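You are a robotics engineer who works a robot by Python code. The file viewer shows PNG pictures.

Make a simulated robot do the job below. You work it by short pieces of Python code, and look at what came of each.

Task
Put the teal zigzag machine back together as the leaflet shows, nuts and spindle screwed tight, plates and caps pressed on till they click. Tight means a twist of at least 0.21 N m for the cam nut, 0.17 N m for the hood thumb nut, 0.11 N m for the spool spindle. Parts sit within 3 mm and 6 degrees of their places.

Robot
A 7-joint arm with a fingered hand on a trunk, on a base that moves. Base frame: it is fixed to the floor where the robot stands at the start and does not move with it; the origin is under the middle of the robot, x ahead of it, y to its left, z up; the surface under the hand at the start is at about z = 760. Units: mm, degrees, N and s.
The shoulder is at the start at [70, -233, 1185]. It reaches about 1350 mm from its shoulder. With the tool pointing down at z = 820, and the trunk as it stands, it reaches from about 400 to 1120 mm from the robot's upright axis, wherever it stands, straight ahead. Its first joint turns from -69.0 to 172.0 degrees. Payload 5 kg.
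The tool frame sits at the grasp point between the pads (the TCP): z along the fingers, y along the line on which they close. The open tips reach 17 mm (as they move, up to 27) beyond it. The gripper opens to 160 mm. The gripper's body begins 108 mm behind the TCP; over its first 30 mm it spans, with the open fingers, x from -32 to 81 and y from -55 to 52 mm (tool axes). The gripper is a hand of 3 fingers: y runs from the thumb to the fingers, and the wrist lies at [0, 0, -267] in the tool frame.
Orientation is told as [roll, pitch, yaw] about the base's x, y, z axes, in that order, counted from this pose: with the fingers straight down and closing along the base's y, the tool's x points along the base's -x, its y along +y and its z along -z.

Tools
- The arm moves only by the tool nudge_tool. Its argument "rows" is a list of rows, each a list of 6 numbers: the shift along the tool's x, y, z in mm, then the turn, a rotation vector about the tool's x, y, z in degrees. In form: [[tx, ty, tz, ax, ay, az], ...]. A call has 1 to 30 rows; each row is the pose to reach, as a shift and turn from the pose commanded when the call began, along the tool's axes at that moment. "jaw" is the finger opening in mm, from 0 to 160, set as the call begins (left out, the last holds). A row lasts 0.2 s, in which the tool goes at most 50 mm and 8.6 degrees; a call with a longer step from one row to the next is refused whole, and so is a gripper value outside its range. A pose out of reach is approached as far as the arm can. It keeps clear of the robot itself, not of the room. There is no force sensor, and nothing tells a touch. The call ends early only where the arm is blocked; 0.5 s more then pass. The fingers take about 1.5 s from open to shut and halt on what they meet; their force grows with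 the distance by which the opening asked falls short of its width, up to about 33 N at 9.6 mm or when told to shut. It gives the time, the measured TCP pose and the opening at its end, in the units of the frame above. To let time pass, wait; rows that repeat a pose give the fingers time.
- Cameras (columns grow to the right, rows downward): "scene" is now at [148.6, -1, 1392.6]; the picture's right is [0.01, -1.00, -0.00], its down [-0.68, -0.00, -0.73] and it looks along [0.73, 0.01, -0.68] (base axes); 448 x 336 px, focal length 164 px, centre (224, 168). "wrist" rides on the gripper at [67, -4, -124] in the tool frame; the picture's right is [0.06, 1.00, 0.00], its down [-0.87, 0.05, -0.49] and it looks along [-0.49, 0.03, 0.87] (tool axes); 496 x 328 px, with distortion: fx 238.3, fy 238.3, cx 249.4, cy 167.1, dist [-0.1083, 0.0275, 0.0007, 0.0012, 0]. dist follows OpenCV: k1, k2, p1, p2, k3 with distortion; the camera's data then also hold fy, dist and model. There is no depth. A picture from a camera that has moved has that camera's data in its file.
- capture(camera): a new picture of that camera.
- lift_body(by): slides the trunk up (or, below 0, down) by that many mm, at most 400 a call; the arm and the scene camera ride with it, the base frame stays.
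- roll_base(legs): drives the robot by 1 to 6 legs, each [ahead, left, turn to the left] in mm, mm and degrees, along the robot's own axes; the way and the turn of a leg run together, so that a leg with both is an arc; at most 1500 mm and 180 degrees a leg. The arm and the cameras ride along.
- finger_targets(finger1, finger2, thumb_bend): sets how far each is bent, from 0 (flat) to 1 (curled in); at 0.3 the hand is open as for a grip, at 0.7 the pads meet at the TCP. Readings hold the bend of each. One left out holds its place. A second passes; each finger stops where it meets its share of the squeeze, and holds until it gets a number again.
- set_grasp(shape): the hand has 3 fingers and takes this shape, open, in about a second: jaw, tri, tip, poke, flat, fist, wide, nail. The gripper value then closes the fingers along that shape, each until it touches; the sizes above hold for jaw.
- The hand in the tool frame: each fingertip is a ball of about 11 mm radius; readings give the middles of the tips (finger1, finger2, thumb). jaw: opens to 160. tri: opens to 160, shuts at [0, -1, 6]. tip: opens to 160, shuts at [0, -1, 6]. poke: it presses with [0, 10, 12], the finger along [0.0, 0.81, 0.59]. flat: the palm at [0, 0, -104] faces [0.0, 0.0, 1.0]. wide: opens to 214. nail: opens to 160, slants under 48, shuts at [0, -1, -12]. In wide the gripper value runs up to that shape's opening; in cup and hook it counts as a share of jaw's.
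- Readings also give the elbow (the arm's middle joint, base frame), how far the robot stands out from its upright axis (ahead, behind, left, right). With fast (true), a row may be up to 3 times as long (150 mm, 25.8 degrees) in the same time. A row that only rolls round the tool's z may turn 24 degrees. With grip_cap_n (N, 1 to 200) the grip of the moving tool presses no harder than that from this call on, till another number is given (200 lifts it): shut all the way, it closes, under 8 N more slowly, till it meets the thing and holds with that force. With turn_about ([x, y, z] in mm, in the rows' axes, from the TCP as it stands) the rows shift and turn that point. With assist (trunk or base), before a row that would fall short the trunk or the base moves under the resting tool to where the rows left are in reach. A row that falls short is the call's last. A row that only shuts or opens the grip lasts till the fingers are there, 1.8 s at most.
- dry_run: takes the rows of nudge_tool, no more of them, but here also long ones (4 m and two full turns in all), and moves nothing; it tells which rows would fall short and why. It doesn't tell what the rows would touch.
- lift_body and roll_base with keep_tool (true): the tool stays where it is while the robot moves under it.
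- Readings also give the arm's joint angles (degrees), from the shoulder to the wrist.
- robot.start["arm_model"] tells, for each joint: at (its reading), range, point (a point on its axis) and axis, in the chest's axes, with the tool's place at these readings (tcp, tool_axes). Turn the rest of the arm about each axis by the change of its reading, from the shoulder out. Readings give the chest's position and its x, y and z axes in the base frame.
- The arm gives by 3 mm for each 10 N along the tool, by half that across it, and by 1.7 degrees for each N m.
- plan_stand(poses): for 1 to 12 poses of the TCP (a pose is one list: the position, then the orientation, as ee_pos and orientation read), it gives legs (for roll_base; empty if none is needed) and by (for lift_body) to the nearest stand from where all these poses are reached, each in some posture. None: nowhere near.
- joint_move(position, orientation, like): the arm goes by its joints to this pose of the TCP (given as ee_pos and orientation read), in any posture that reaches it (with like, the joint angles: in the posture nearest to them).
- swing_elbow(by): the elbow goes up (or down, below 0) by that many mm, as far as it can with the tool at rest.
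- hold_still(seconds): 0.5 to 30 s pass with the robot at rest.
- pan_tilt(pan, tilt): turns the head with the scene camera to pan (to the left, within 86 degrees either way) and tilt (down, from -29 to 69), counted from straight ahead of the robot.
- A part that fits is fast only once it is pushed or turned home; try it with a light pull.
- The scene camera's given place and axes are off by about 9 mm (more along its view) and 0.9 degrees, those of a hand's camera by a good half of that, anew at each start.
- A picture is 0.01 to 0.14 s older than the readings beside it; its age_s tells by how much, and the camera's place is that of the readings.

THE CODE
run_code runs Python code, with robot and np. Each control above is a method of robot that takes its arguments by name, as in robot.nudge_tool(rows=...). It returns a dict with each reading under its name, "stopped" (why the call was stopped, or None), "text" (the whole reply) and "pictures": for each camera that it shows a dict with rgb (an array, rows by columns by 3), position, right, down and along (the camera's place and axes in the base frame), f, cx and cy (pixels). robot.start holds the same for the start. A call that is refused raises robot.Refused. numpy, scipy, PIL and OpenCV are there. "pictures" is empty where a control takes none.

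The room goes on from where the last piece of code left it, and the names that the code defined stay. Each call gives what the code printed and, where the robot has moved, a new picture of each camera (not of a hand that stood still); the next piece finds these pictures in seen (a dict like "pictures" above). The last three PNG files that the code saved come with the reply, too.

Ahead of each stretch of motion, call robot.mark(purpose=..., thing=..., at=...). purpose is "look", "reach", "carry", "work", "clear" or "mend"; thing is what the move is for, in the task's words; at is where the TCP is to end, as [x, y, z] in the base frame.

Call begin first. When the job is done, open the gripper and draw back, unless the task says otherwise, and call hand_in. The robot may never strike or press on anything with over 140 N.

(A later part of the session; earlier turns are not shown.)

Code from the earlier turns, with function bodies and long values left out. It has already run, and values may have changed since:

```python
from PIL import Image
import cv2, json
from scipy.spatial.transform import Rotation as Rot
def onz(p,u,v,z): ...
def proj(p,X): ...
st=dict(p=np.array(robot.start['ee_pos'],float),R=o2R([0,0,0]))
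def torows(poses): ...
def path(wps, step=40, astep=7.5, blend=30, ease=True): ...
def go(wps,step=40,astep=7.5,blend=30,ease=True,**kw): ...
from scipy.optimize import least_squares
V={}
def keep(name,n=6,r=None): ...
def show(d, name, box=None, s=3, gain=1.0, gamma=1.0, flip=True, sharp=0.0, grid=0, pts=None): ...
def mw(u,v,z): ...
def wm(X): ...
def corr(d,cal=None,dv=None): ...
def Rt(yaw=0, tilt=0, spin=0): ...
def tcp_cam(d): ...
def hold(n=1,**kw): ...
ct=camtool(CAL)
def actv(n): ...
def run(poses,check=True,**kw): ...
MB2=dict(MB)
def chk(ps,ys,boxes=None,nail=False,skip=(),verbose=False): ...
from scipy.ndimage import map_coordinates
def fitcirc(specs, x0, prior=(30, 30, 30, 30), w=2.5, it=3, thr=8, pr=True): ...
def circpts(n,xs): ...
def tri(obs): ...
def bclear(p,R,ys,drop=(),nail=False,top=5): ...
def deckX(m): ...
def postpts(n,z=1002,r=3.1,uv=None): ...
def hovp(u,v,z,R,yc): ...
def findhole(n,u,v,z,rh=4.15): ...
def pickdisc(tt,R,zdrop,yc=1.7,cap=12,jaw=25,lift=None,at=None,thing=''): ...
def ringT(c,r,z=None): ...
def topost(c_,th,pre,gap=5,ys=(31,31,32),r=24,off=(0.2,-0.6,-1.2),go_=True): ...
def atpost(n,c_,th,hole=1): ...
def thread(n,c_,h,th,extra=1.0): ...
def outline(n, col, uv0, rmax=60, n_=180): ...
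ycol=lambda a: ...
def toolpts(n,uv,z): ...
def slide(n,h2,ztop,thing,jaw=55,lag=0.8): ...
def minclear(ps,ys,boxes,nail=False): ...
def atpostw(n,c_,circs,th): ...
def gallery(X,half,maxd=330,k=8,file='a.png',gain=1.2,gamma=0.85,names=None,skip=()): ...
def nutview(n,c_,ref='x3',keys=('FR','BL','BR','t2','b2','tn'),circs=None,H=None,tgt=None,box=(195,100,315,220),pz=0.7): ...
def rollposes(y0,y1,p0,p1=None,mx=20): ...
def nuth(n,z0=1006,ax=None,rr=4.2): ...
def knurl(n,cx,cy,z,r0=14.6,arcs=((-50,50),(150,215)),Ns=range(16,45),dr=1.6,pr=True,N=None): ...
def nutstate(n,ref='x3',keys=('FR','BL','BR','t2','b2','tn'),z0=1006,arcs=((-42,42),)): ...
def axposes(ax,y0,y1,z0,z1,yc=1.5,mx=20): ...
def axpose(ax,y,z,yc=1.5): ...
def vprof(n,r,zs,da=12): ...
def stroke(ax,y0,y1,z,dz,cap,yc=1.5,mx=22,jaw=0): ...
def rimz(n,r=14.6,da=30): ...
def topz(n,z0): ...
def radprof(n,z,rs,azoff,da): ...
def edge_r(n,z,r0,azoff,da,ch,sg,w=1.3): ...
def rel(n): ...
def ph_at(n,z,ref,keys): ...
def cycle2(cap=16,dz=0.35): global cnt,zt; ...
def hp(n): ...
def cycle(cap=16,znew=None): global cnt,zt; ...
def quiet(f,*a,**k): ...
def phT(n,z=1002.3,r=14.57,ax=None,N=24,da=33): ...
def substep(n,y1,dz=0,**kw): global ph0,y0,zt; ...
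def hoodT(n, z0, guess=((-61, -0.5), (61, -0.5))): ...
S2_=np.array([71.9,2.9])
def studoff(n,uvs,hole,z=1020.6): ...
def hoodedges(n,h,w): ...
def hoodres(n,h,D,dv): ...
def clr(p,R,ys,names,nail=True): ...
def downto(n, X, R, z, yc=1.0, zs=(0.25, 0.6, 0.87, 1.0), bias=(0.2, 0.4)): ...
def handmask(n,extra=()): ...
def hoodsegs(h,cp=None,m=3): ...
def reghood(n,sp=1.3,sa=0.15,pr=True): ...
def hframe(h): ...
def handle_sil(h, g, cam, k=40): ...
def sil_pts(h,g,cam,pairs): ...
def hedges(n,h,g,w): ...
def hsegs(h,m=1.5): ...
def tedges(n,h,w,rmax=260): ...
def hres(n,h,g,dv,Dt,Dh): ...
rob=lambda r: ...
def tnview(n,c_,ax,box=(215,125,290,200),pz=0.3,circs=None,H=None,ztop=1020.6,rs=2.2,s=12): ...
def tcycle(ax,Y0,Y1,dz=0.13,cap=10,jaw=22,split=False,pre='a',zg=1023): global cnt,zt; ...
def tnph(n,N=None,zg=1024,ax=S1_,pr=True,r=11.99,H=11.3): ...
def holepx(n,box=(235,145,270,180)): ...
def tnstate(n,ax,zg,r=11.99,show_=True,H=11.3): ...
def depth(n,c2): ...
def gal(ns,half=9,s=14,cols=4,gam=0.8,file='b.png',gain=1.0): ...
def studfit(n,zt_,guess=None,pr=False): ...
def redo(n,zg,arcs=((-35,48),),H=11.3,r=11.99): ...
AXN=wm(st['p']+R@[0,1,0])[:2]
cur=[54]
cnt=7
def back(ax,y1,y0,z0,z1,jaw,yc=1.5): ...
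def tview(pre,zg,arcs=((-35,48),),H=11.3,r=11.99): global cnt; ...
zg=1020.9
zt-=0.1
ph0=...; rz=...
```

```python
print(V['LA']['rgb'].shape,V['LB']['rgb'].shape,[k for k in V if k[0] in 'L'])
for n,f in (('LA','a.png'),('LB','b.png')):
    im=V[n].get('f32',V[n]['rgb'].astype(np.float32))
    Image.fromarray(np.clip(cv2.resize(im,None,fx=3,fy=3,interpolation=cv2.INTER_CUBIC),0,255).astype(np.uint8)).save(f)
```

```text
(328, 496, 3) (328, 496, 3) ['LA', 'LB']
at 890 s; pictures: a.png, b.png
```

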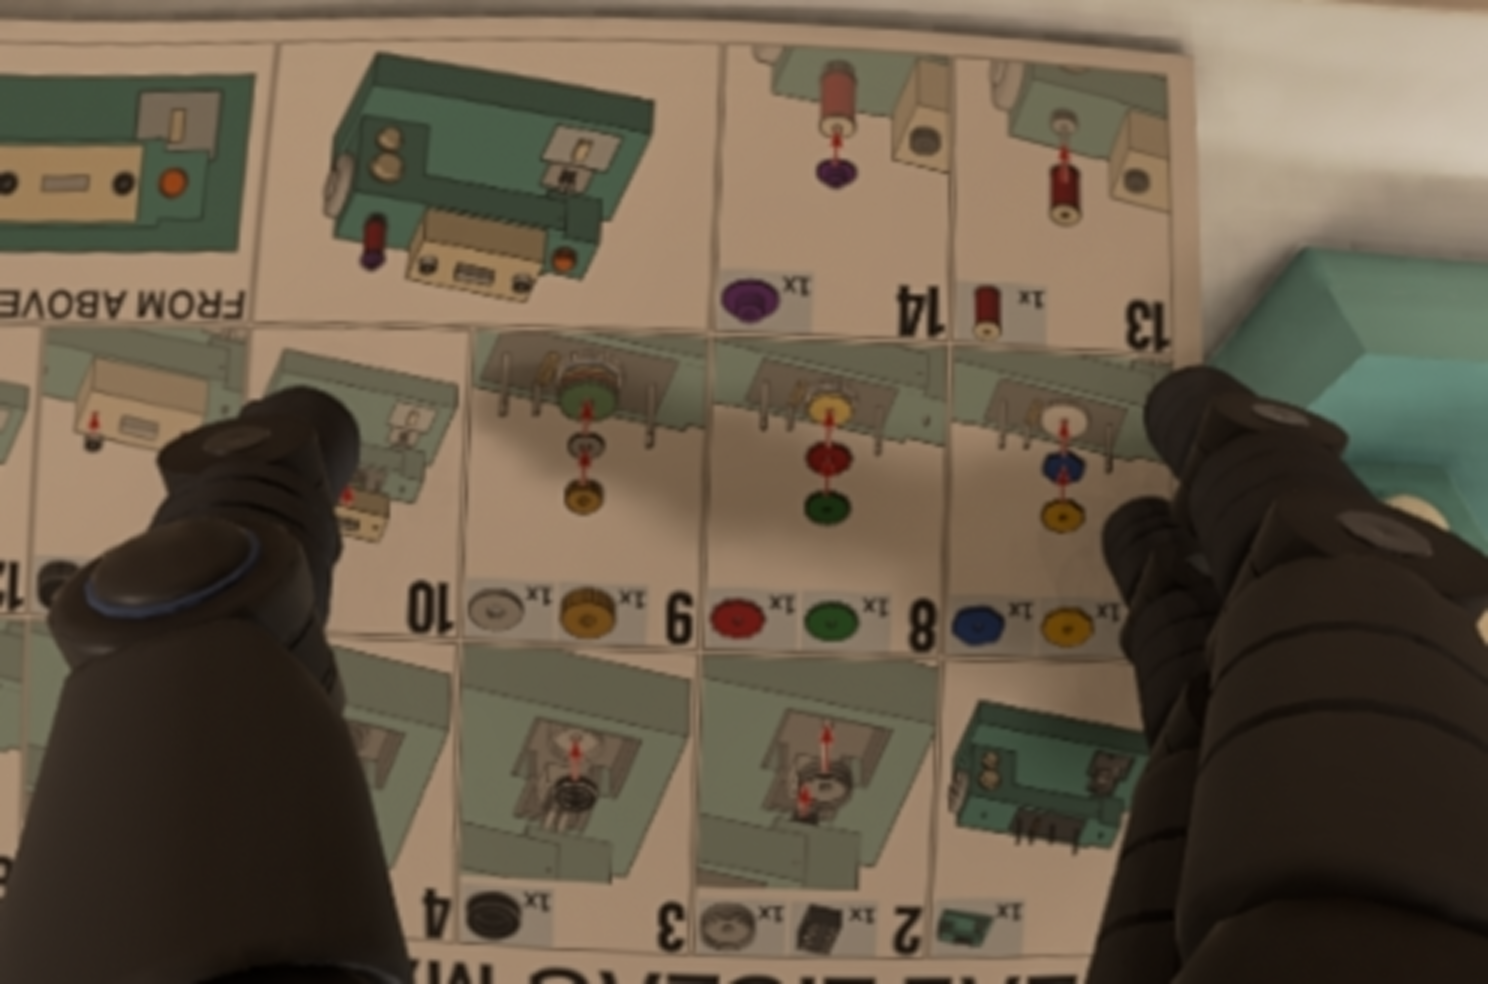

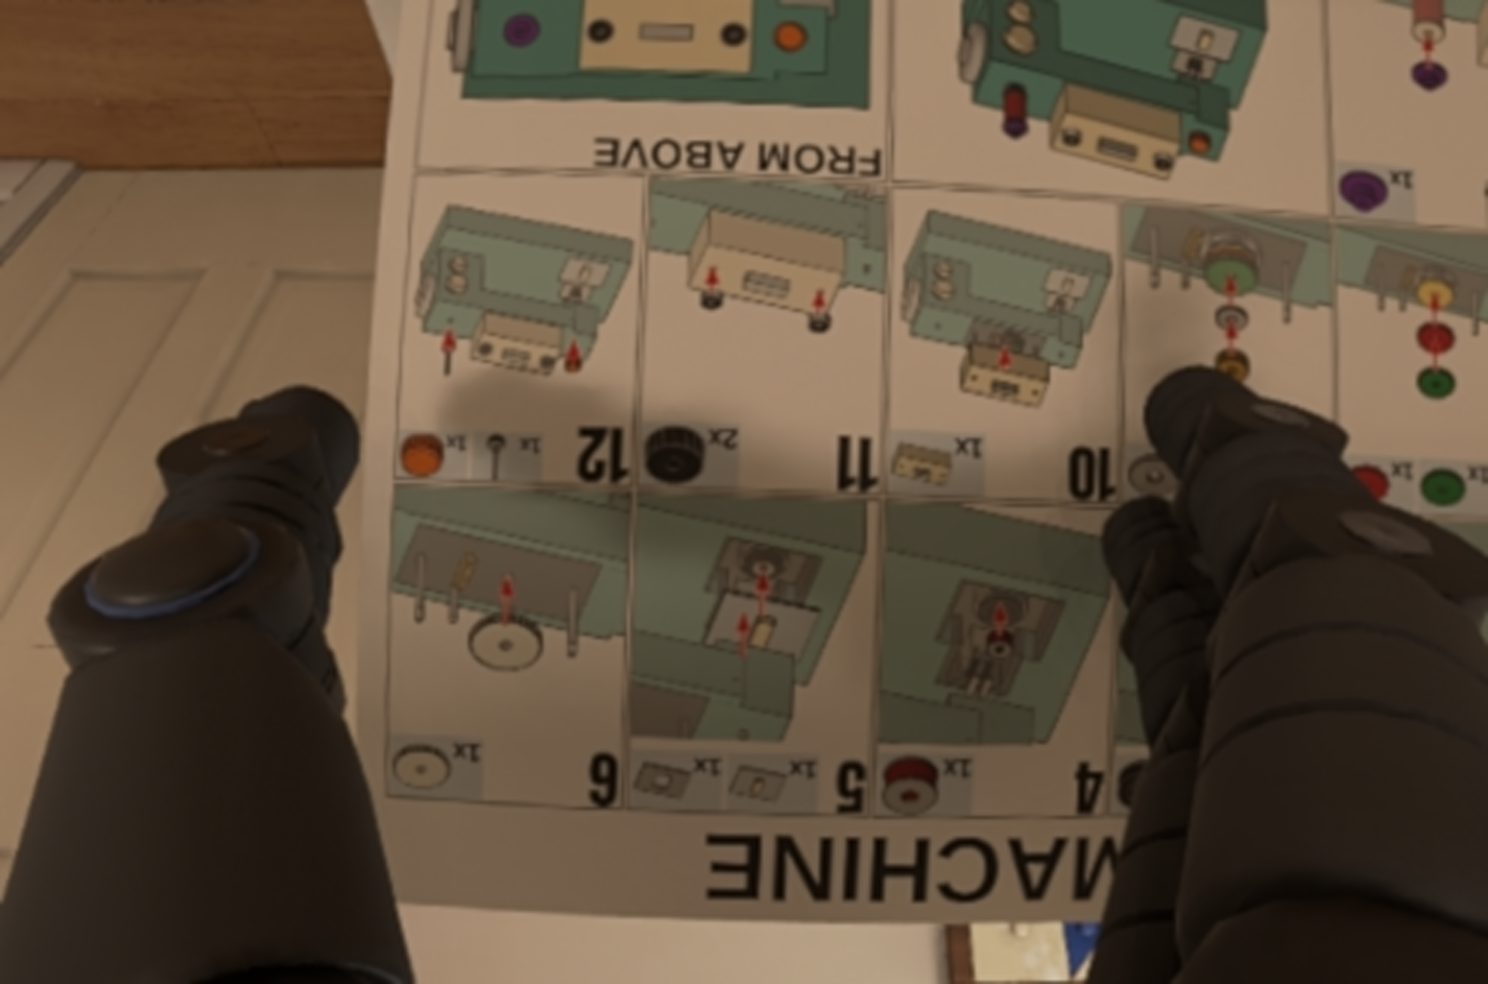

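```python
for n in ['b7','b19','b40','b41','b42','b43','b44','b45','b47','b8','b20']:
    try: reghood(n)
    except Exception as e: print(n,e)
gallery(mw(144,4,962),14,names=['b3','b5','b19','b41','b42','b43','b45','b47','b20','x3','x19','x8'],k=12)
```

```text
b7 dv [-1.72  1.03 -0.68 -0.06  0.   -0.01] n [42, 34, 0, 5] res [-0.04, 0.03, None, -0.02]
b19 dv [-1.47  1.83 -0.91 -0.03 -0.01 -0.04] n [42, 32, 0, 8] res [-0.03, 0.0, None, -0.09]
b40 dv [-1.69  2.29 -0.66  0.03  0.01  0.02] n [41, 30, 0, 7] res [-0.04, -0.01, None, -0.09]
b41 dv [-1.77  1.62 -0.32 -0.02  0.04  0.12] n [37, 3, 9, 9] res [0.06, 0.06, -0.03, -0.04]
b42 dv [-1.21  2.51 -0.85 -0.03  0.04  0.02] n [33, 33, 17, 11] res [-0.03, -0.06, -0.03, -0.03]
b43 dv [-0.63  3.52 -0.02 -0.14  0.03  0.04] n [25, 36, 16, 13] res [0.08, 0.07, -0.16, -0.09]
b44 dv [-1.47  3.82  0.58 -0.11  0.04  0.05] n [22, 37, 17, 24] res [0.08, 0.06, -0.15, -0.04]
b45 dv [-0.96  2.83 -0.14 -0.06  0.03  0.02] n [16, 39, 17, 24] res [0.05, 0.08, -0.04, -0.08]
b47 dv [-0.7   3.94 -0.66 -0.04 -0.01  0.05] n [2, 41, 10, 18] res [0.1, -0.04, -0.13, -0.06]
b8 dv [ 0.44  1.69 -0.78 -0.    0.    0.06] n [4, 41, 10, 19] res [-0.07, -0.05, -0.01, -0.02]
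b20 dv [-0.87  2.52 -0.44 -0.03  0.01  0.1 ] n [3, 41, 10, 19] res [0.01, -0.04, -0.02, -0.0]
[(174, 'b43'), (175, 'b45'), (176, 'b42'), (178, 'b47'), (179, 'b20'), (181, 'b41'), (189, 'b19'), (189, 'b5'), (199, 'b3'), (207, 'x8'), (216, 'x19'), (228, 'x3')]
at 890 s; pictures: a.png
```

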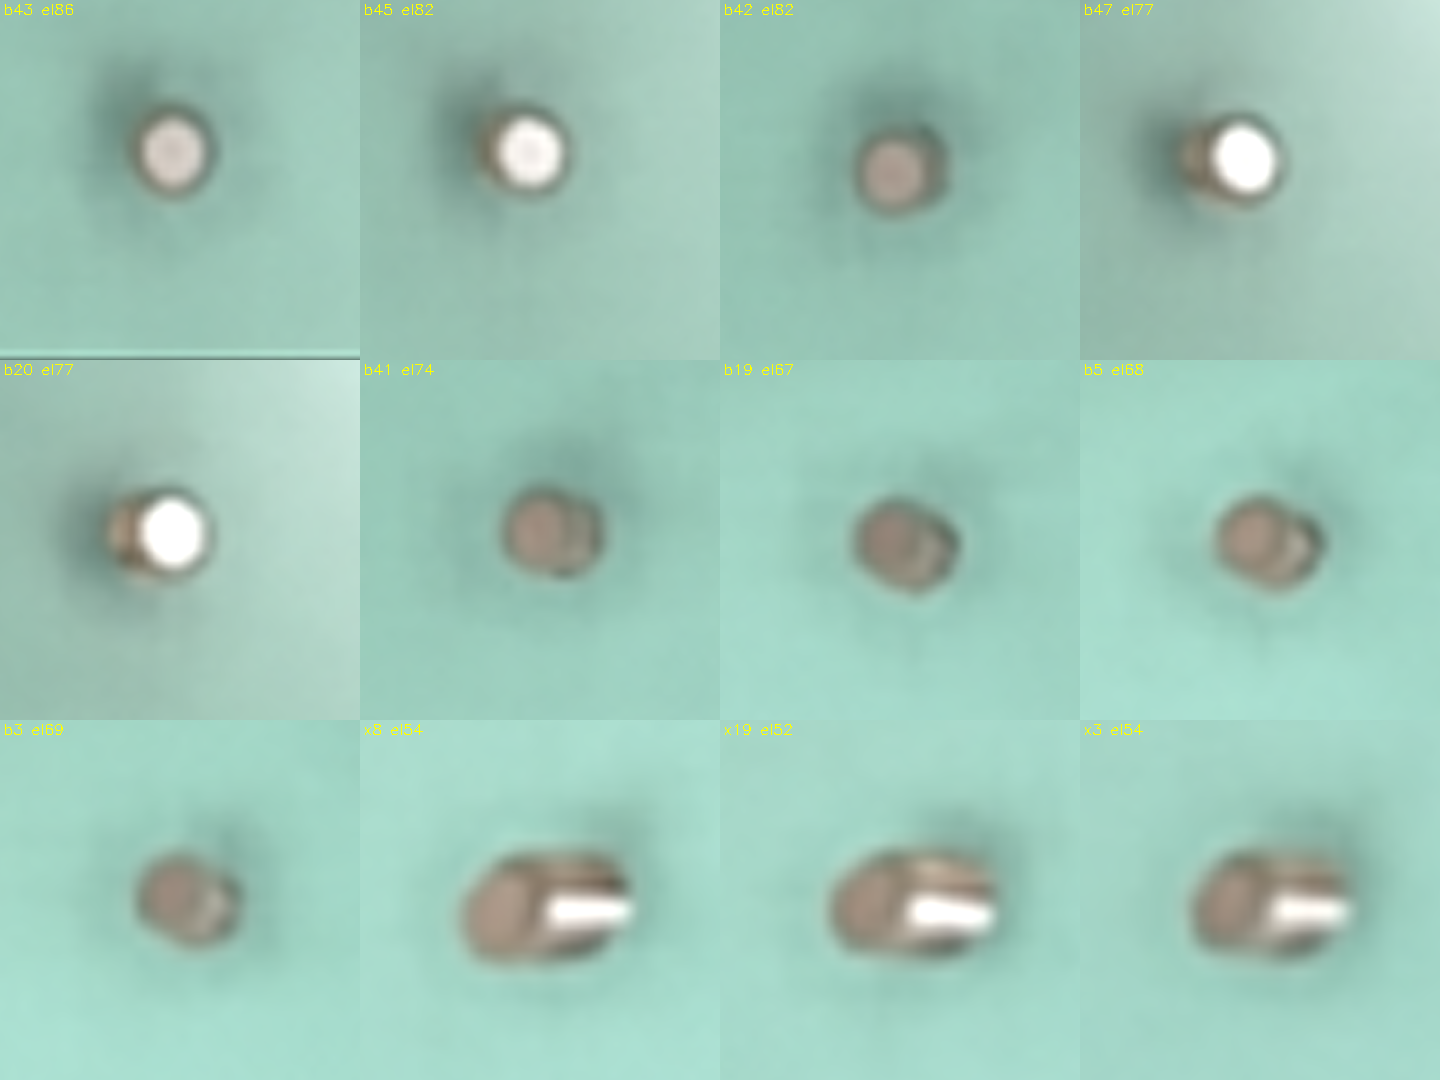

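```python
def fromcrop(n,X,half,xy):
    d=V[n];uv=proj(corr(d),X)[0];dist=np.linalg.norm(X-corr(d)['position']);h=half*238/dist
    return uv+h-2*h*np.array(xy)/359
X0=mw(144,4,962)
ob={n:fromcrop(n,X0,14,xy) for n,xy in dict(b43=(172,151),b45=(168,152),b42=(173,172),b47=(165,158),b20=(172,174),b41=(180,168),b19=(171,180),b5=(173,177),b3=(175,173),x8=(140,197),x19=(147,190),x3=(148,188)).items()}
SPOB=ob
X=tri(ob)
for n,uv in ob.items():
    d=V[n];c_=corr(d);dv=d['dv'].copy();a_=wm(onz(c_,*uv,964));d['dv']=np.zeros(6);b_=wm(onz(corr(d),*uv,964));d['dv']=dv
    p,R_=tcp_cam(d);print(n,a_.round(1),'raw',b_.round(1),'raw+meas',(b_+wm(d['meas'][0])-wm(p)).round(1))
gallery(mw(657.3,120,800),55,maxd=420,k=8,file='b.png')
```

```text
[143.2   4.2 965.1] [[-1.1, -1.9], [-1.7, -1.6], [-0.8, 0.3], [-2.0, -0.8], [-1.2, 0.8], [0.2, -0.1], [-0.5, 1.1], [-0.4, 0.8], [-0.2, 0.4], [-1.6, 1.9], [-0.8, 1.5], [-0.9, 1.1]]
b43 [142.1   3.6 964. ] raw [145.3   3.5 964. ] raw+meas [145.5   4.1 964.7]
b45 [142.    3.6 964. ] raw [144.8   4.  964. ] raw+meas [145.4   4.2 964.9]
b42 [143.6   3.7 964. ] raw [146.3   4.2 964. ] raw+meas [145.5   2.8 962.8]
b47 [142.1   3.6 964. ] raw [146.1   3.4 964. ] raw+meas [145.3   3.5 962.9]
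b20 [143.2   3.4 964. ] raw [145.9   3.7 964. ] raw+meas [144.8   3.5 964.3]
b41 [143.2   4.  964. ] raw [145.1   5.3 964. ] raw+meas [144.7   4.1 963.8]
b19 [144.    4.4 964. ] raw [146.3   5.1 964. ] raw+meas [145.5   4.9 963.2]
b5 [143.9   4.3 964. ] raw [145.6   5.8 964. ] raw+meas [144.4   3.8 965. ]
b3 [143.7   4.  964. ] raw [145.4   5.  964. ] raw+meas [144.8   4.8 965. ]
x8 [145.    4.5 964. ] raw [144.2   5.6 964. ] raw+meas [145.    3.6 964.4]
x19 [144.5   4.6 964. ] raw [145.6   4.9 964. ] raw+meas [145.9   5.3 963. ]
x3 [144.6   4.4 964. ] raw [144.1   5.6 964. ] raw+meas [144.9   3.7 965.1]
[(159, 'x2'), (166, 'x1'), (183, 'p2'), (205, 'p1'), (271, 'p8')]
at 890 s; pictures: b.png
```

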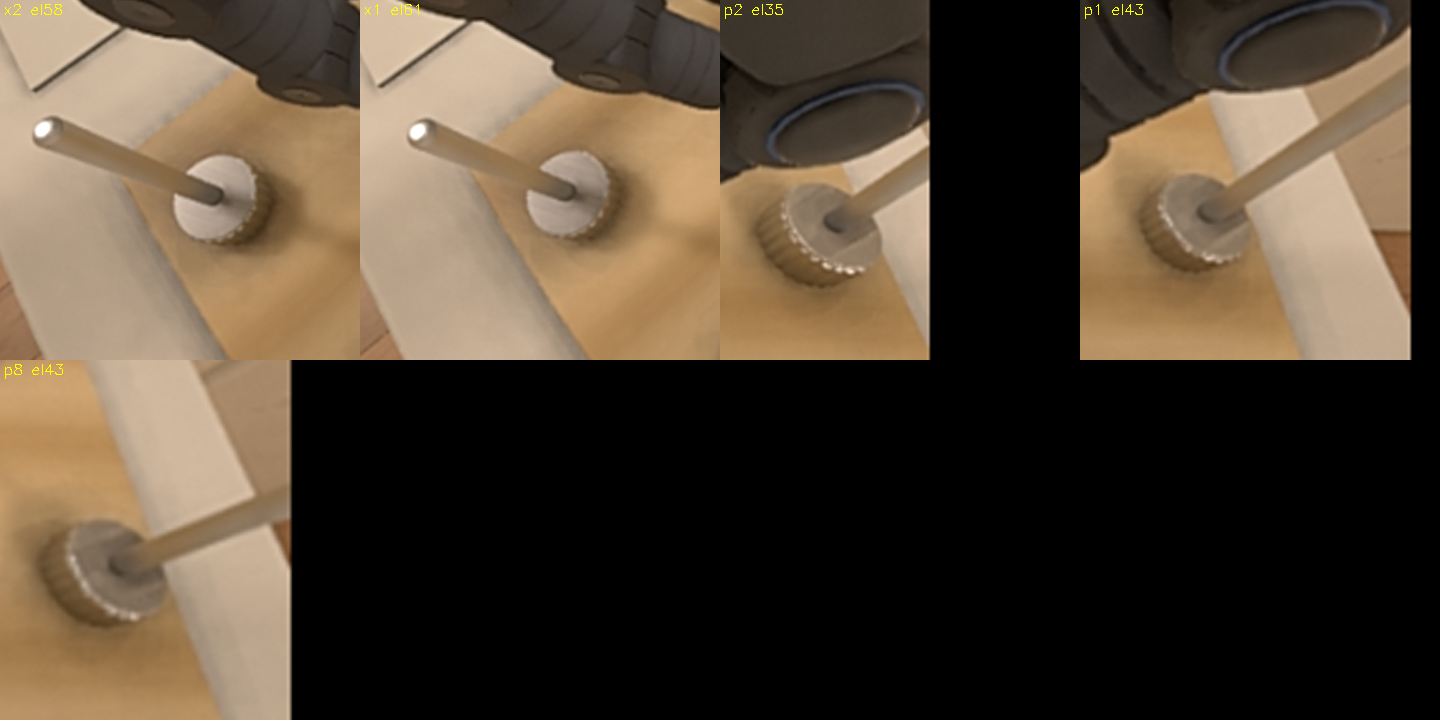

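```python
SP=(145.0,4.0)
MB2.pop('stud2',None);MB2['nutR']=((60,-9,1009),(84,15,1021.5));MB2['hood']=((-67.5,-36,956),(90,40.5,1009.4))
bx={k:MB2[k] for k in ('hood','nutR','handle','wheel','arm')}
for y in range(-60,271,15):
    print(y,end=' ');chk([axpose(SP,y,959.5,1.0)],(23,23,-24),nail=True,boxes=bx)
for y in range(30,181,30):
    R_=Rt(y,0);p_=hovp(657.3,120,769,R_,1.0);print(y,bclear(p_,R_,(30,30,-30),drop=('spindle','spindle2'),nail=True,top=3),robot.dry_run(rows=torows([(p_,R_)]))['text'].split('\n')[0][:100])
```

```text
-60 1 rows [(2.9, 'hood', 'f11', 0), (3.8, 'arm', 'th0', 0), (16.2, 'wheel', 'th1', 0), (25.2, 'nutR', 'f12', 0), (59.1, 'handle', 'cam', 0), (90.5, 'leaflet', 'th2', 0)]
-45 1 rows [(-11.5, 'hood', 'f11', 0), (3.8, 'arm', 'th0', 0), (9.5, 'wheel', 'th1', 0), (10.7, 'nutR', 'f12', 0), (48.2, 'handle', 'f12', 0), (73.7, 'leaflet', 'th2', 0)]
-30 1 rows [(-11.5, 'hood', 'f11', 0), (-5.2, 'nutR', 'f12', 0), (3.8, 'arm', 'th0', 0), (6.8, 'wheel', 'th1', 0), (33.5, 'handle', 'f12', 0), (60.3, 'leaflet', 'th2', 0)]
-15 1 rows [(-13.0, 'nutR', 'f12', 0), (-11.5, 'hood', 'f11', 0), (3.8, 'arm', 'th0', 0), (6.1, 'wheel', 'th0', 0), (27.1, 'handle', 'f12', 0), (52.7, 'leaflet', 'th2', 0)]
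0 1 rows [(-11.5, 'hood', 'f11', 0), (-11.0, 'nutR', 'f12', 0), (3.8, 'arm', 'th0', 0), (5.7, 'wheel', 'th0', 0), (29.2, 'handle', 'f12', 0), (52.9, 'leaflet', 'th2', 0)]
15 1 rows [(-13.0, 'nutR', 'f22', 0), (-11.5, 'hood', 'f11', 0), (3.8, 'arm', 'th0', 0), (6.1, 'wheel', 'th0', 0), (27.1, 'handle', 'f22', 0), (62.2, 'leaflet', 'th2', 0)]
30 1 rows [(-11.5, 'hood', 'f21', 0), (-7.1, 'nutR', 'f22', 0), (3.8, 'arm', 'th0', 0), (6.8, 'wheel', 'th1', 0), (32.5, 'handle', 'f22', 0), (77.5, 'leaflet', 'th2', 0)]
45 1 rows [(-11.5, 'hood', 'f21', 0), (3.8, 'arm', 'th0', 0), (8.8, 'nutR', 'f22', 0), (9.5, 'wheel', 'th1', 0), (46.5, 'handle', 'f22', 0), (82.0, 'leaflet', 'cam', 0)]
60 1 rows [(1.1, 'hood', 'f21', 0), (3.8, 'arm', 'th0', 0), (16.2, 'wheel', 'th1', 0), (23.6, 'nutR', 'f22', 0), (63.9, 'handle', 'f22', 0), (75.3, 'leaflet', 'cam', 0)]
75 1 rows [(3.8, 'arm', 'th0', 0), (16.3, 'hood', 'f21', 0), (26.2, 'wheel', 'th1', 0), (37.8, 'nutR', 'f22', 0), (77.6, 'leaflet', 'cam', 0), (79.6, 'handle', 'f22', 0)]
90 1 rows [(3.8, 'arm', 'th0', 0), (23.9, 'wheel', 'f10', 0), (29.2, 'hood', 'f21', 0), (49.6, 'nutR', 'f20', 0), (76.5, 'leaflet', 'cam', 0), (91.8, 'handle', 'palm', 0)]
105 1 rows [(3.8, 'arm', 'th0', 0), (16.6, 'wheel', 'f11', 0), (30.7, 'hood', 'th1', 0), (50.5, 'nutR', 'th2', 0), (79.9, 'leaflet', 'cam', 0), (87.6, 'handle', 'palm', 0)]
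120 1 rows [(3.8, 'arm', 'th0', 0), (10.5, 'wheel', 'f11', 0), (16.4, 'hood', 'th1', 0), (37.4, 'nutR', 'th2', 0), (78.4, 'handle', 'palm', 0), (79.1, 'leaflet', 'f12', 0)]
135 1 rows [(0.1, 'hood', 'th1', 0), (3.8, 'arm', 'th0', 0), (8.2, 'wheel', 'f11', 0), (23.1, 'nutR', 'th2', 0), (60.6, 'handle', 'th2', 0), (65.2, 'leaflet', 'f12', 0)]
150 1 rows [(-13.0, 'hood', 'th1', 0), (3.8, 'arm', 'th0', 0), (7.3, 'nutR', 'th2', 0), (7.7, 'wheel', 'f10', 0), (42.7, 'handle', 'th2', 0), (56.7, 'leaflet', 'f12', 0)]
165 1 rows [(-13.0, 'hood', 'th1', 0), (-8.7, 'nutR', 'th2', 0), (3.8, 'arm', 'th0', 0), (7.6, 'wheel', 'f10', 0), (28.7, 'handle', 'th2', 0), (55.2, 'leaflet', 'f12', 0)]
180 1 rows [(-15.0, 'nutR', 'th2', 0), (-13.0, 'hood', 'th1', 0), (3.8, 'arm', 'th0', 0), (8.0, 'wheel', 'f11', 0), (23.9, 'handle', 'th2', 0), (55.1, 'leaflet', 'f22', 0)]
195 1 rows [(-13.0, 'hood', 'th1', 0), (-10.5, 'nutR', 'th2', 0), (3.8, 'arm', 'th0', 0), (7.6, 'wheel', 'f20', 0), (27.7, 'handle', 'th2', 0), (57.0, 'leaflet', 'f22', 0)]
210 1 rows [(-13.0, 'hood', 'th1', 0), (3.8, 'arm', 'th0', 0), (5.3, 'nutR', 'th2', 0), (7.7, 'wheel', 'f20', 0), (41.0, 'handle', 'th2', 0), (67.4, 'leaflet', 'f22', 0)]
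225 1 rows [(-2.4, 'hood', 'th2', 0), (3.8, 'arm', 'th0', 0), (8.2, 'wheel', 'f21', 0), (21.5, 'nutR', 'th2', 0), (58.7, 'handle', 'th2', 0), (83.0, 'leaflet', 'f22', 0)]
240 1 rows [(3.8, 'arm', 'th0', 0), (10.5, 'wheel', 'f21', 0), (14.6, 'hood', 'th2', 0), (35.9, 'nutR', 'th2', 0), (56.0, 'handle', 'cam', 0), (100.5, 'leaflet', 'f22', 0)]
255 1 rows [(3.8, 'arm', 'th0', 0), (16.6, 'wheel', 'f21', 0), (29.8, 'hood', 'th1', 0), (46.0, 'nutR', 'cam', 0), (53.3, 'handle', 'cam', 0), (116.1, 'leaflet', 'f22', 0)]
270 1 rows [(3.8, 'arm', 'th0', 0), (23.9, 'wheel', 'f20', 0), (29.8, 'hood', 'f10', 0), (46.0, 'nutR', 'cam', 0), (55.2, 'handle', 'cam', 0), (117.3, 'leaflet', 'palm', 0)]
30 [(51.0, 'ped', 'f21'), (65.6, 'ped3', 'f20'), (98.6, 'leaflet', '')] every row is in reach
60 [(72.7, 'ped', 'f21'), (80.9, 'ped3', 'th0'), (99.0, 'leaflet', '')] every row is in reach
90 [(56.4, 'ped3', 'th1'), (93.8, 'ped', 'f20'), (99.1, 'leaflet', '')] every row is in reach
120 [(32.5, 'ped3', 'th1'), (86.3, 'ped', 'th1'), (94.2, 'ped2', 'th2')] every row is in reach
150 [(30.6, 'ped3', 'th1'), (58.9, 'ped', 'th1'), (76.2, 'ped2', 'th2')] every row is in reach
180 [(45.4, 'ped', 'th1'), (52.7, 'ped3', 'th1'), (87.8, 'ped2', 'th2')] every row is in reach
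at 890 s; pictures: scene, wrist
```

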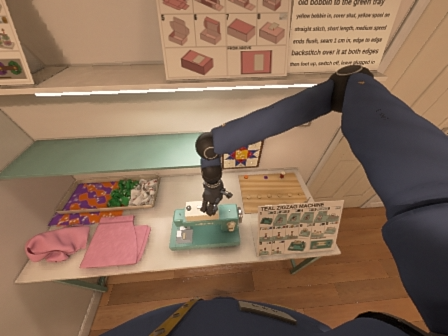

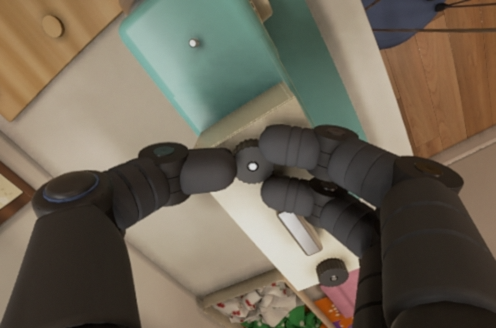

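```python
R=Rt(126,0);p0=st['p'].copy();R_=st['R']
hv=hovp(657.3,120,872,R,1.0)
wps=[(p0+[0,0,36],R_),(mw(330,130,1040),Rt(90,0)),(hv+[0,0,35],R),(hv,R)]
ps=path(wps,step=44,astep=8,blend=30);chk(ps[1:],(30,30,-30),nail=True)
assert minclear(ps[1:],(30,30,-30),MB2,nail=True)>12
robot.mark(purpose='clear',thing='second hood thumb nut',at=list(map(float,p0+[0,0,22])))
run([(p0,R_),(p0+[0,0,6],R_),(p0+[0,0,22],R_)],jaw=22)
robot.mark(purpose='reach',thing='spool spindle',at=list(map(float,hovp(657.3,120,771.5,R,1.0))))
go(wps,step=44,astep=8,blend=30,jaw=38,grip_cap_n=10)
keep('s0');V['s0']['dv']=np.zeros(6)
print(st['r']['fingertips'])
show(V['s0'],'a.png',(200,70,300,190),8,gain=1.2,gamma=0.8,sharp=0.4,pts=circpts('s0',[(657.3,120,782,13),(657.3,120,768,13),(657.3,120,848,2.5)])[::3])
```

```text
17 rows [(29.3, 'nutR', 'f20', 0), (40.4, 'handle', 'f20', 0), (41.4, 'hood', 'f20', 0), (54.0, 'leaflet', 'f22', 11), (64.5, 'sp', 'f10', 1), (86.0, 'wheel', 'f20', 4), (90.6, 'arm', 'f20', 3)]
t=891.5 pos=[535.5, 240.7, 1037.0] ori=[0.0, 0.1, 68.3] w=21.1 stop=None err [2.45 1.74 1.37] [-0.09  0.04  0.  ]
t=895.9 pos=[793.6, -299.1, 870.9] ori=[0.1, 0.0, 140.1] w=35.9 stop=None err [ 1.89 -0.9  -1.1 ] [-0.08  0.06 -0.2 ]
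[[15.4, 29.4, -10.6], [-15.2, 30.7, -12.6], [-0.1, -30.4, -13.3]]
at 896 s; pictures: scene, wrist, a.png
```

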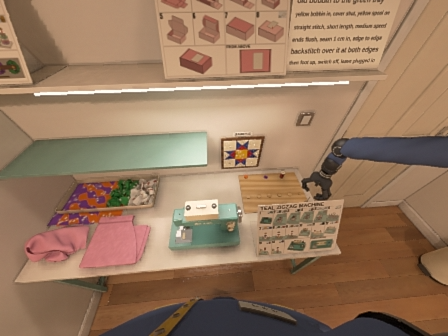

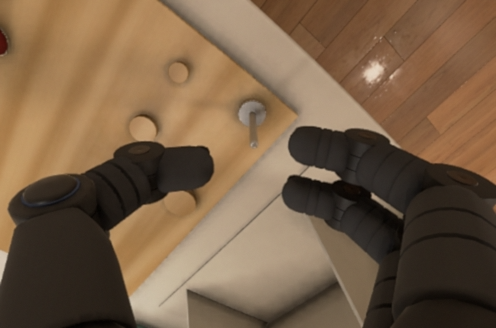

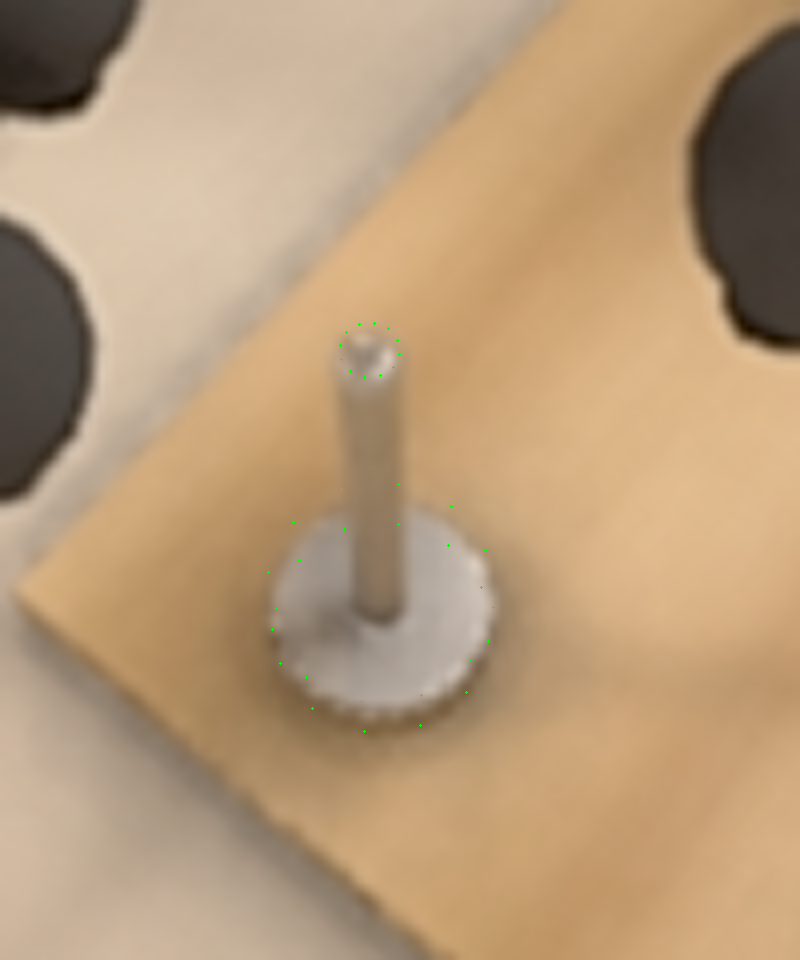

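```python
xs=fitcirc({'s0':(0,360,0)},[657.8,121,782,13],prior=(3,3,0.01,2),w=2.5,thr=5)
xs2=fitcirc({'s0':(0,360,0),'x1':(0,360,0),'x2':(0,360,0),'p1':(0,360,0),'p2':(0,360,0)},list(xs),prior=(3,3,4,2),w=2.0,thr=5)
ims=[]
for n in ('s0','x1','p2','p1'):
    uv=proj(corr(V[n]),mw(xs2[0],xs2[1],776))[0];h=20*238/np.linalg.norm(V[n]['position']-mw(xs2[0],xs2[1],776))
    show(V[n],'t.png',(uv[0]-h,uv[1]-h,uv[0]+h,uv[1]+h),9,gain=1.2,gamma=0.8,sharp=0.5,pts=circpts(n,[tuple(xs2),(xs2[0],xs2[1],768.5,xs2[3])])[::2]);ims.append(np.array(Image.open('t.png').resize((480,480),Image.LANCZOS)))
Image.fromarray(np.vstack([np.hstack(ims[:2]),np.hstack(ims[2:])])).save('t.png')
```

```text
circle [658.51 121.15 782.    12.26] D=24.5 n [66] rms px 0.43
circle [657.85 120.19 779.53  12.23] D=24.5 n [65, 63, 61, 41, 40] rms px 0.56
at 896 s; pictures: t.png
```

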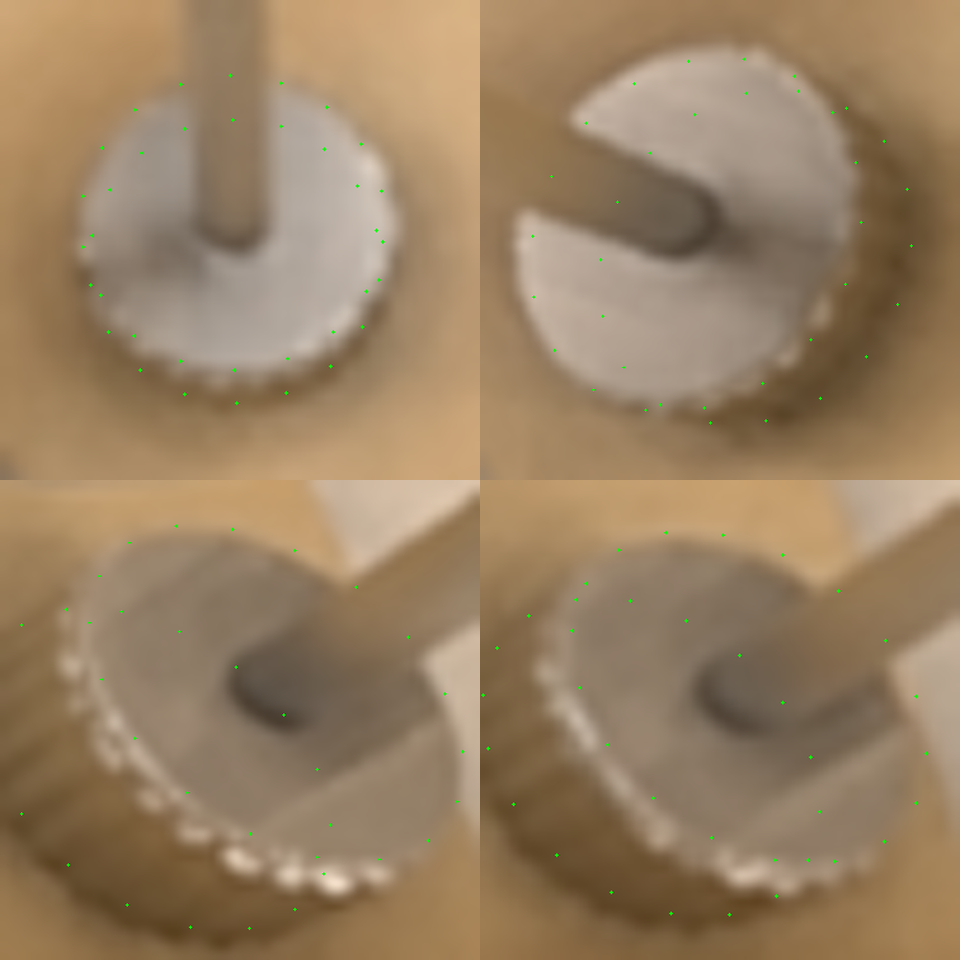

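```python
xs=fitcirc({'s0':(0,360,0)},[657.8,120.5,779.5,12.3],prior=(3,3,0.01,2),w=2.5,thr=5)
downto('s0',mw(xs[0]-0.1,xs[1]-0.3,779.5),R,769.3,zs=(0.15,0.45,0.75,0.93,1.0))
keep('s1');V['s1']['dv']=np.zeros(6)
show(V['s1'],'a.png',(205,115,300,260),7,gain=1.2,gamma=0.8,sharp=0.4,pts=proj(ct,np.array([[12.5*np.cos(t),1.5+12.5*np.sin(t),-9.5] for t in np.arange(0,6.3,0.2)])))
```

```text
circle [657.95 120.65 779.5   12.39] D=24.8 n [66] rms px 0.44
t=897.7 pos=[792.2, -297.7, 770.1] ori=[0.1, 0.0, 140.1] w=35.9 stop=None err [2.08 1.02 0.8 ] [-0.08  0.06 -0.2 ]
[[15.4, 29.4, -10.6], [-15.2, 30.7, -12.6], [-0.1, -30.4, -13.3]]
at 898 s; pictures: scene, wrist, a.png
```

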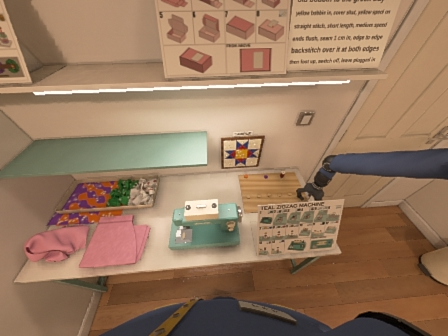

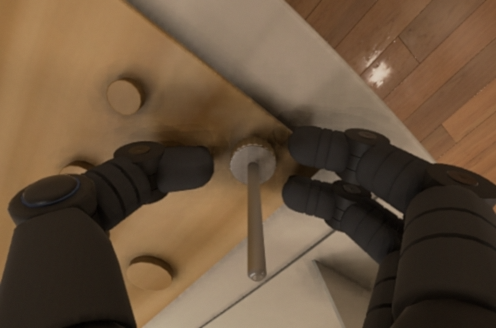

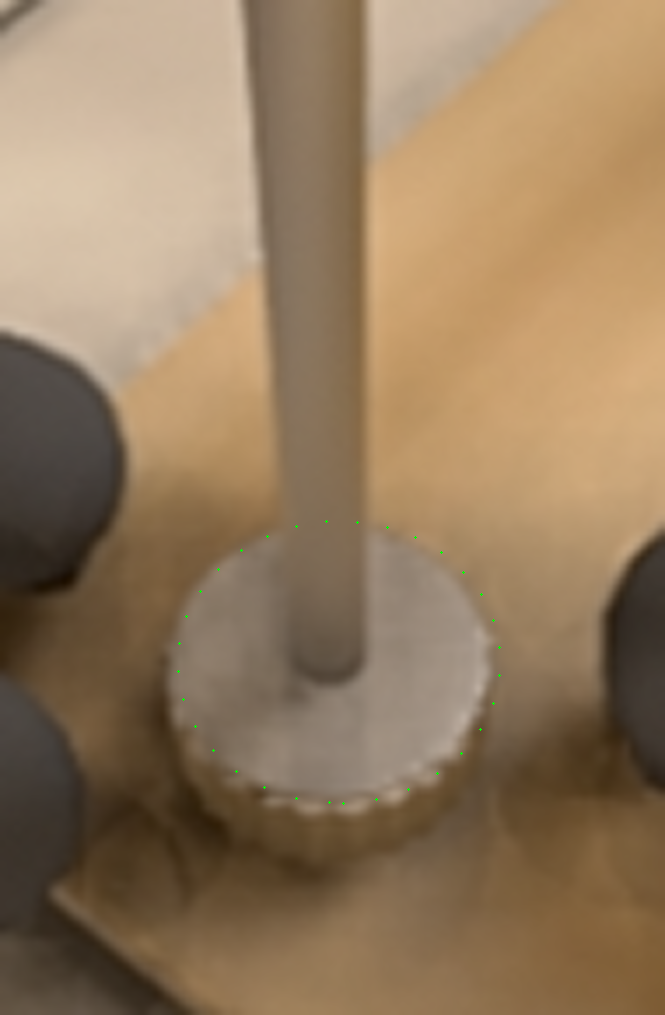

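```python
hold(2,jaw=0,grip_cap_n=12);print(st['r']['fingertips'])
robot.mark(purpose='carry',thing='spool spindle',at=list(map(float,mw(SP[0],SP[1],961))))
p0=st['p'].copy();run([(p0+[0,0,z],R) for z in (4,11,20)]);print(st['r']['fingertips'])
keep('s2');V['s2']['dv']=np.zeros(6)
def shaftfit(n,c0,ax0=(0,0),rs=2.9,h=(4,64),pr=True,zfix=0.3):
    # fits the shaft's two silhouette lines and the base's top rim; returns base-top centre and up axis in the tool frame
    g=V[n]['f32'].mean(2);cp=np.array(ct['position'],float);x=np.r_[c0,ax0,rs]
    def sil(x,hs,sg):
        a_=np.array([x[3],x[4],-1.]);a_/=np.linalg.norm(a_);C=x[:3]+hs[:,None]*a_;w_=np.cross(C-cp,a_);w_/=np.linalg.norm(w_,axis=1)[:,None];return C+sg*x[5]*w_,C
    hs=np.arange(h[0],h[1],1.5);out=[]
    for it,w in enumerate((4,2,1.5)):
        D=[]
        for sg in (1,-1):
            Pp,C=sil(x,hs,sg);uv=proj(ct,Pp);uc=proj(ct,C);nn=uv-uc;nn/=np.linalg.norm(nn,axis=1)[:,None];ts=np.arange(-w,w+0.01,0.1)
            Q=uv[:,None]+ts[None,:,None]*nn[:,None];I=np.stack([map_coordinates(V[n]['f32'][...,k],Q.reshape(-1,2)[:,::-1].T,order=3).reshape(len(hs),-1) for k in range(3)],-1)
            G=np.linalg.norm(np.gradient(I,axis=1),axis=2)*10;j=G.argmax(1);ok=(G.max(1)>8)&(j>0)&(j<len(ts)-1);D.append((sg,hs[ok],Q[np.arange(len(hs)),j][ok],nn[ok]))
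        s=least_squares(lambda y:np.r_[np.concatenate([((proj(ct,sil(y,hh,sg)[0])-e)*nn).sum(1)/0.3 for sg,hh,e,nn in D]),(y[:3]-c0)/np.array([0.2,3,zfix]),(y[3]-ax0[0])/0.002,(y[5]-rs)/0.3],x,loss='soft_l1');x=s.x
    if pr: print(n,'shaft',x.round(3),[len(d[1]) for d in D])
    return x,np.vstack([proj(ct,sil(x,hs[::2],sg)[0]) for sg in (1,-1)])
ims=[]
for n in ('s1','s2'):
    x,pts=shaftfit(n,np.array([0,2,-9.5]))
    show(V[n],'t.png',(215,125,300,290),6,gain=1.2,gamma=0.8,sharp=0.4,pts=np.r_[pts,proj(ct,np.array([[12.5*np.cos(t),x[1]+12.5*np.sin(t),-9.5] for t in np.arange(0,6.3,0.2)]))]);ims.append(np.array(Image.open('t.png')))
Image.fromarray(np.hstack(ims)).save('t.png')
```

```text
t=899.4 pos=[789.4, -298.0, 771.0] ori=[0.1, 0.0, 140.1] w=13.9 stop=None err [-0.72  0.72  1.7 ] [-0.08  0.06 -0.2 ]
[[15.0, 17.3, -12.1], [-14.2, 15.1, -12.1], [-0.6, -19.7, -13.5]]
t=900.5 pos=[789.3, -299.3, 791.3] ori=[0.0, 0.1, 140.1] w=12.6 stop=None err [-0.82 -0.58  2.  ] [-0.06 -0.08 -0.2 ]
[[15.2, 15.5, -11.2], [-14.2, 15.1, -12.1], [-0.6, -19.7, -13.5]]
s1 shaft [-0.    2.33 -9.49 -0.    0.    2.86] [40, 31]
s2 shaft [ 0.   -0.3  -9.51  0.    0.06  3.12] [14, 16]
at 900 s; pictures: scene, wrist, t.png
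```

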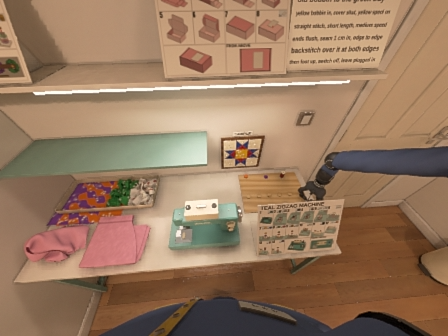

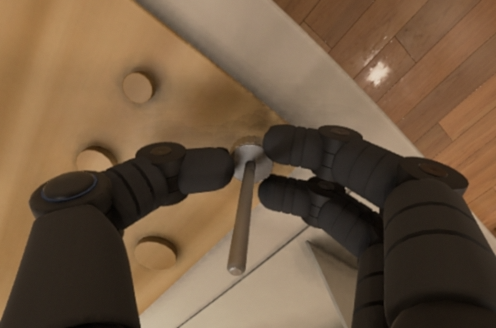

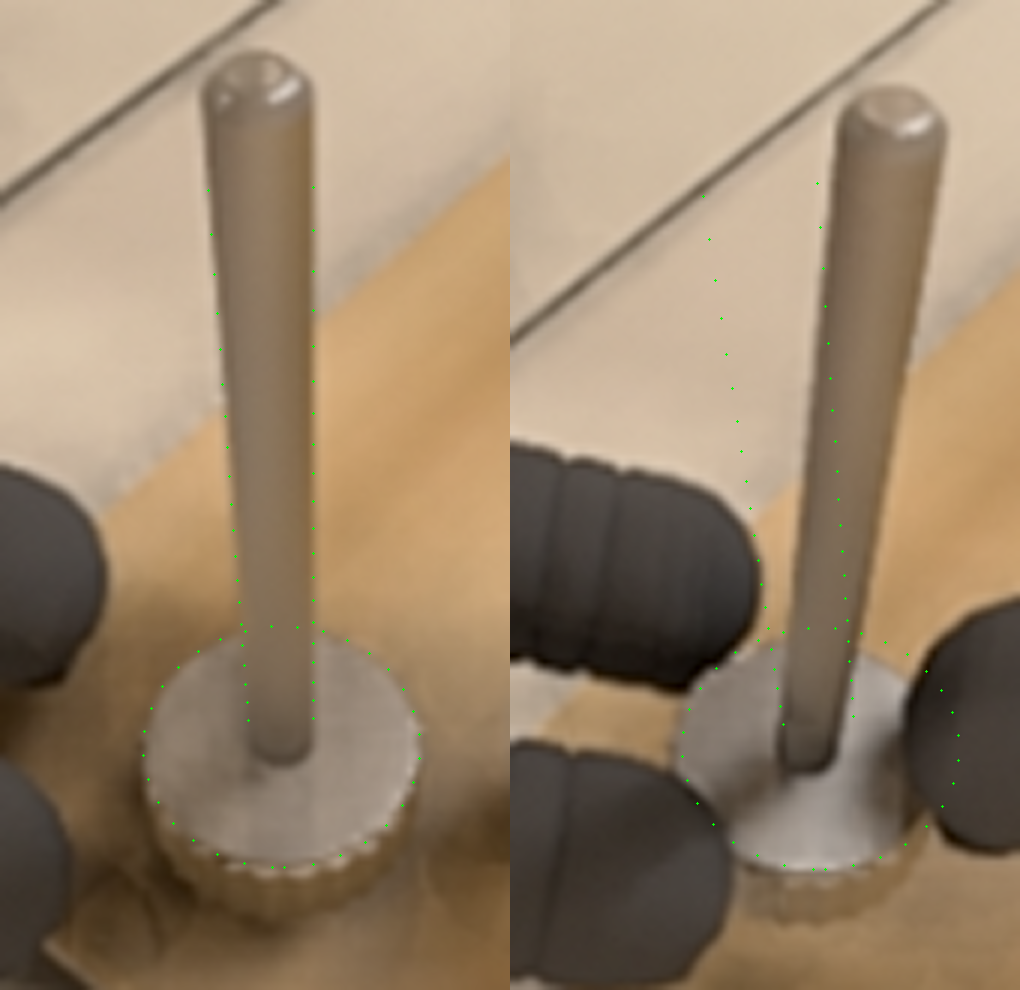

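```python
def spfit(n,c0,ax0=(0,0),L=None,pr=True,w0=4,draw=True,file='t.png',pz=1.5):
    # spindle pose in the tool frame: base-top centre c, lean (ax,ay); uses shaft sides, tip outline, foot of the shaft and base rims
    cp=np.array(ct['position'],float);x=np.r_[c0,ax0,L or 69.,12.2];rs=2.88;F=V[n]['f32']
    def frame(x):
        a_=np.array([x[3],x[4],-1.]);a_/=np.linalg.norm(a_);e1=np.array([1.,0,0]);e1-=a_*(e1@a_);e1/=np.linalg.norm(e1);return a_,e1,np.cross(e1,a_)
    def feats(x):
        a_,e1,e2=frame(x);c=x[:3];P_=[];C_=[]
        hs=np.arange(8,62,2.);C=c+hs[:,None]*a_;w_=np.cross(C-cp,a_);w_/=np.linalg.norm(w_,axis=1)[:,None]
        for sg in (1,-1): P_.append(C+sg*rs*w_);C_.append(C)
        def arc(r,h,a0,a1,st_):
            t=np.radians(np.arange(a0,a1,st_));P_.append(c+h*a_+r*(np.cos(t)[:,None]*e1+np.sin(t)[:,None]*e2));C_.append(np.tile(c+h*a_,(len(t),1)))
        arc(1.7,x[5],150,211,10);arc(rs,0,-60,61,10);arc(x[6],0,125,160,5);arc(x[6],0,200,235,5);arc(x[6]-0.4,0,-30,40,6)
        return P_,C_
    for it,w in enumerate((w0,2,1.3)):
        P_,C_=feats(x);cnts=[len(p) for p in P_];uv=proj(ct,np.vstack(P_));nn=uv-proj(ct,np.vstack(C_));nn/=np.linalg.norm(nn,axis=1)[:,None];ts=np.arange(-w,w+0.01,0.1)
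        Q=uv[:,None]+ts[None,:,None]*nn[:,None];I=np.stack([map_coordinates(F[...,k],Q.reshape(-1,2)[:,::-1].T,order=3).reshape(len(uv),-1) for k in range(3)],-1)
        G=np.linalg.norm(np.gradient(I,axis=1),axis=2)*10;j=G.argmax(1);ok=(G.max(1)>8)&(j>0)&(j<len(ts)-1);e=Q[np.arange(len(uv)),j]
        s=least_squares(lambda y:np.r_[(((proj(ct,np.vstack(feats(y)[0]))-e)*nn).sum(1)/0.3)[ok],(y[:3]-c0)/np.array([3,3,pz]),(y[5]-(L or 69))/(0.02 if L else 5),(y[6]-12.2)/0.2,(y[3:5]-np.array(ax0))/(0.1 if L else 0.001)],x,loss='soft_l1');x=s.x
    a_=frame(x)[0]
    if pr: print(n,'c',x[:3].round(2),'lean deg',np.degrees(x[3:5]).round(2),'L %.1f r %.2f'%(x[5],x[6]),[int(o.sum()) for o in np.split(ok,np.cumsum(cnts)[:-1])])
    if draw: show(V[n],file,(210,125,295,295),6,gain=1.2,gamma=0.8,sharp=0.4,pts=proj(ct,np.vstack(feats(x)[0])))
    return x[:3],a_,x
Rv=actv('s1')[1];up=Rv.T@np.array([0,0,1.]);print(up)
c_,a_,x=spfit('s1',np.array([0,2.3,-9.5]),(up[0],up[1]),pz=0.3);LS=x[5];im1=np.array(Image.open('t.png'))
c_,a_,x=spfit('s2',np.array([0,1.2,-8.5]),(0.0,-0.09),L=LS);Image.fromarray(np.hstack([im1,np.array(Image.open('t.png'))])).save('t.png')
```

```text
[ 0.  0. -1.]
s1 c [-0.3   2.36 -8.99] lean deg [0.12 0.19] L 68.8 r 12.36 [27, 19, 7, 13, 7, 6, 12]
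s2 c [ 0.15  1.   -8.13] lean deg [ 0.61 -4.21] L 68.8 r 12.23 [27, 27, 7, 12, 6, 7, 12]
at 900 s; pictures: t.png
```

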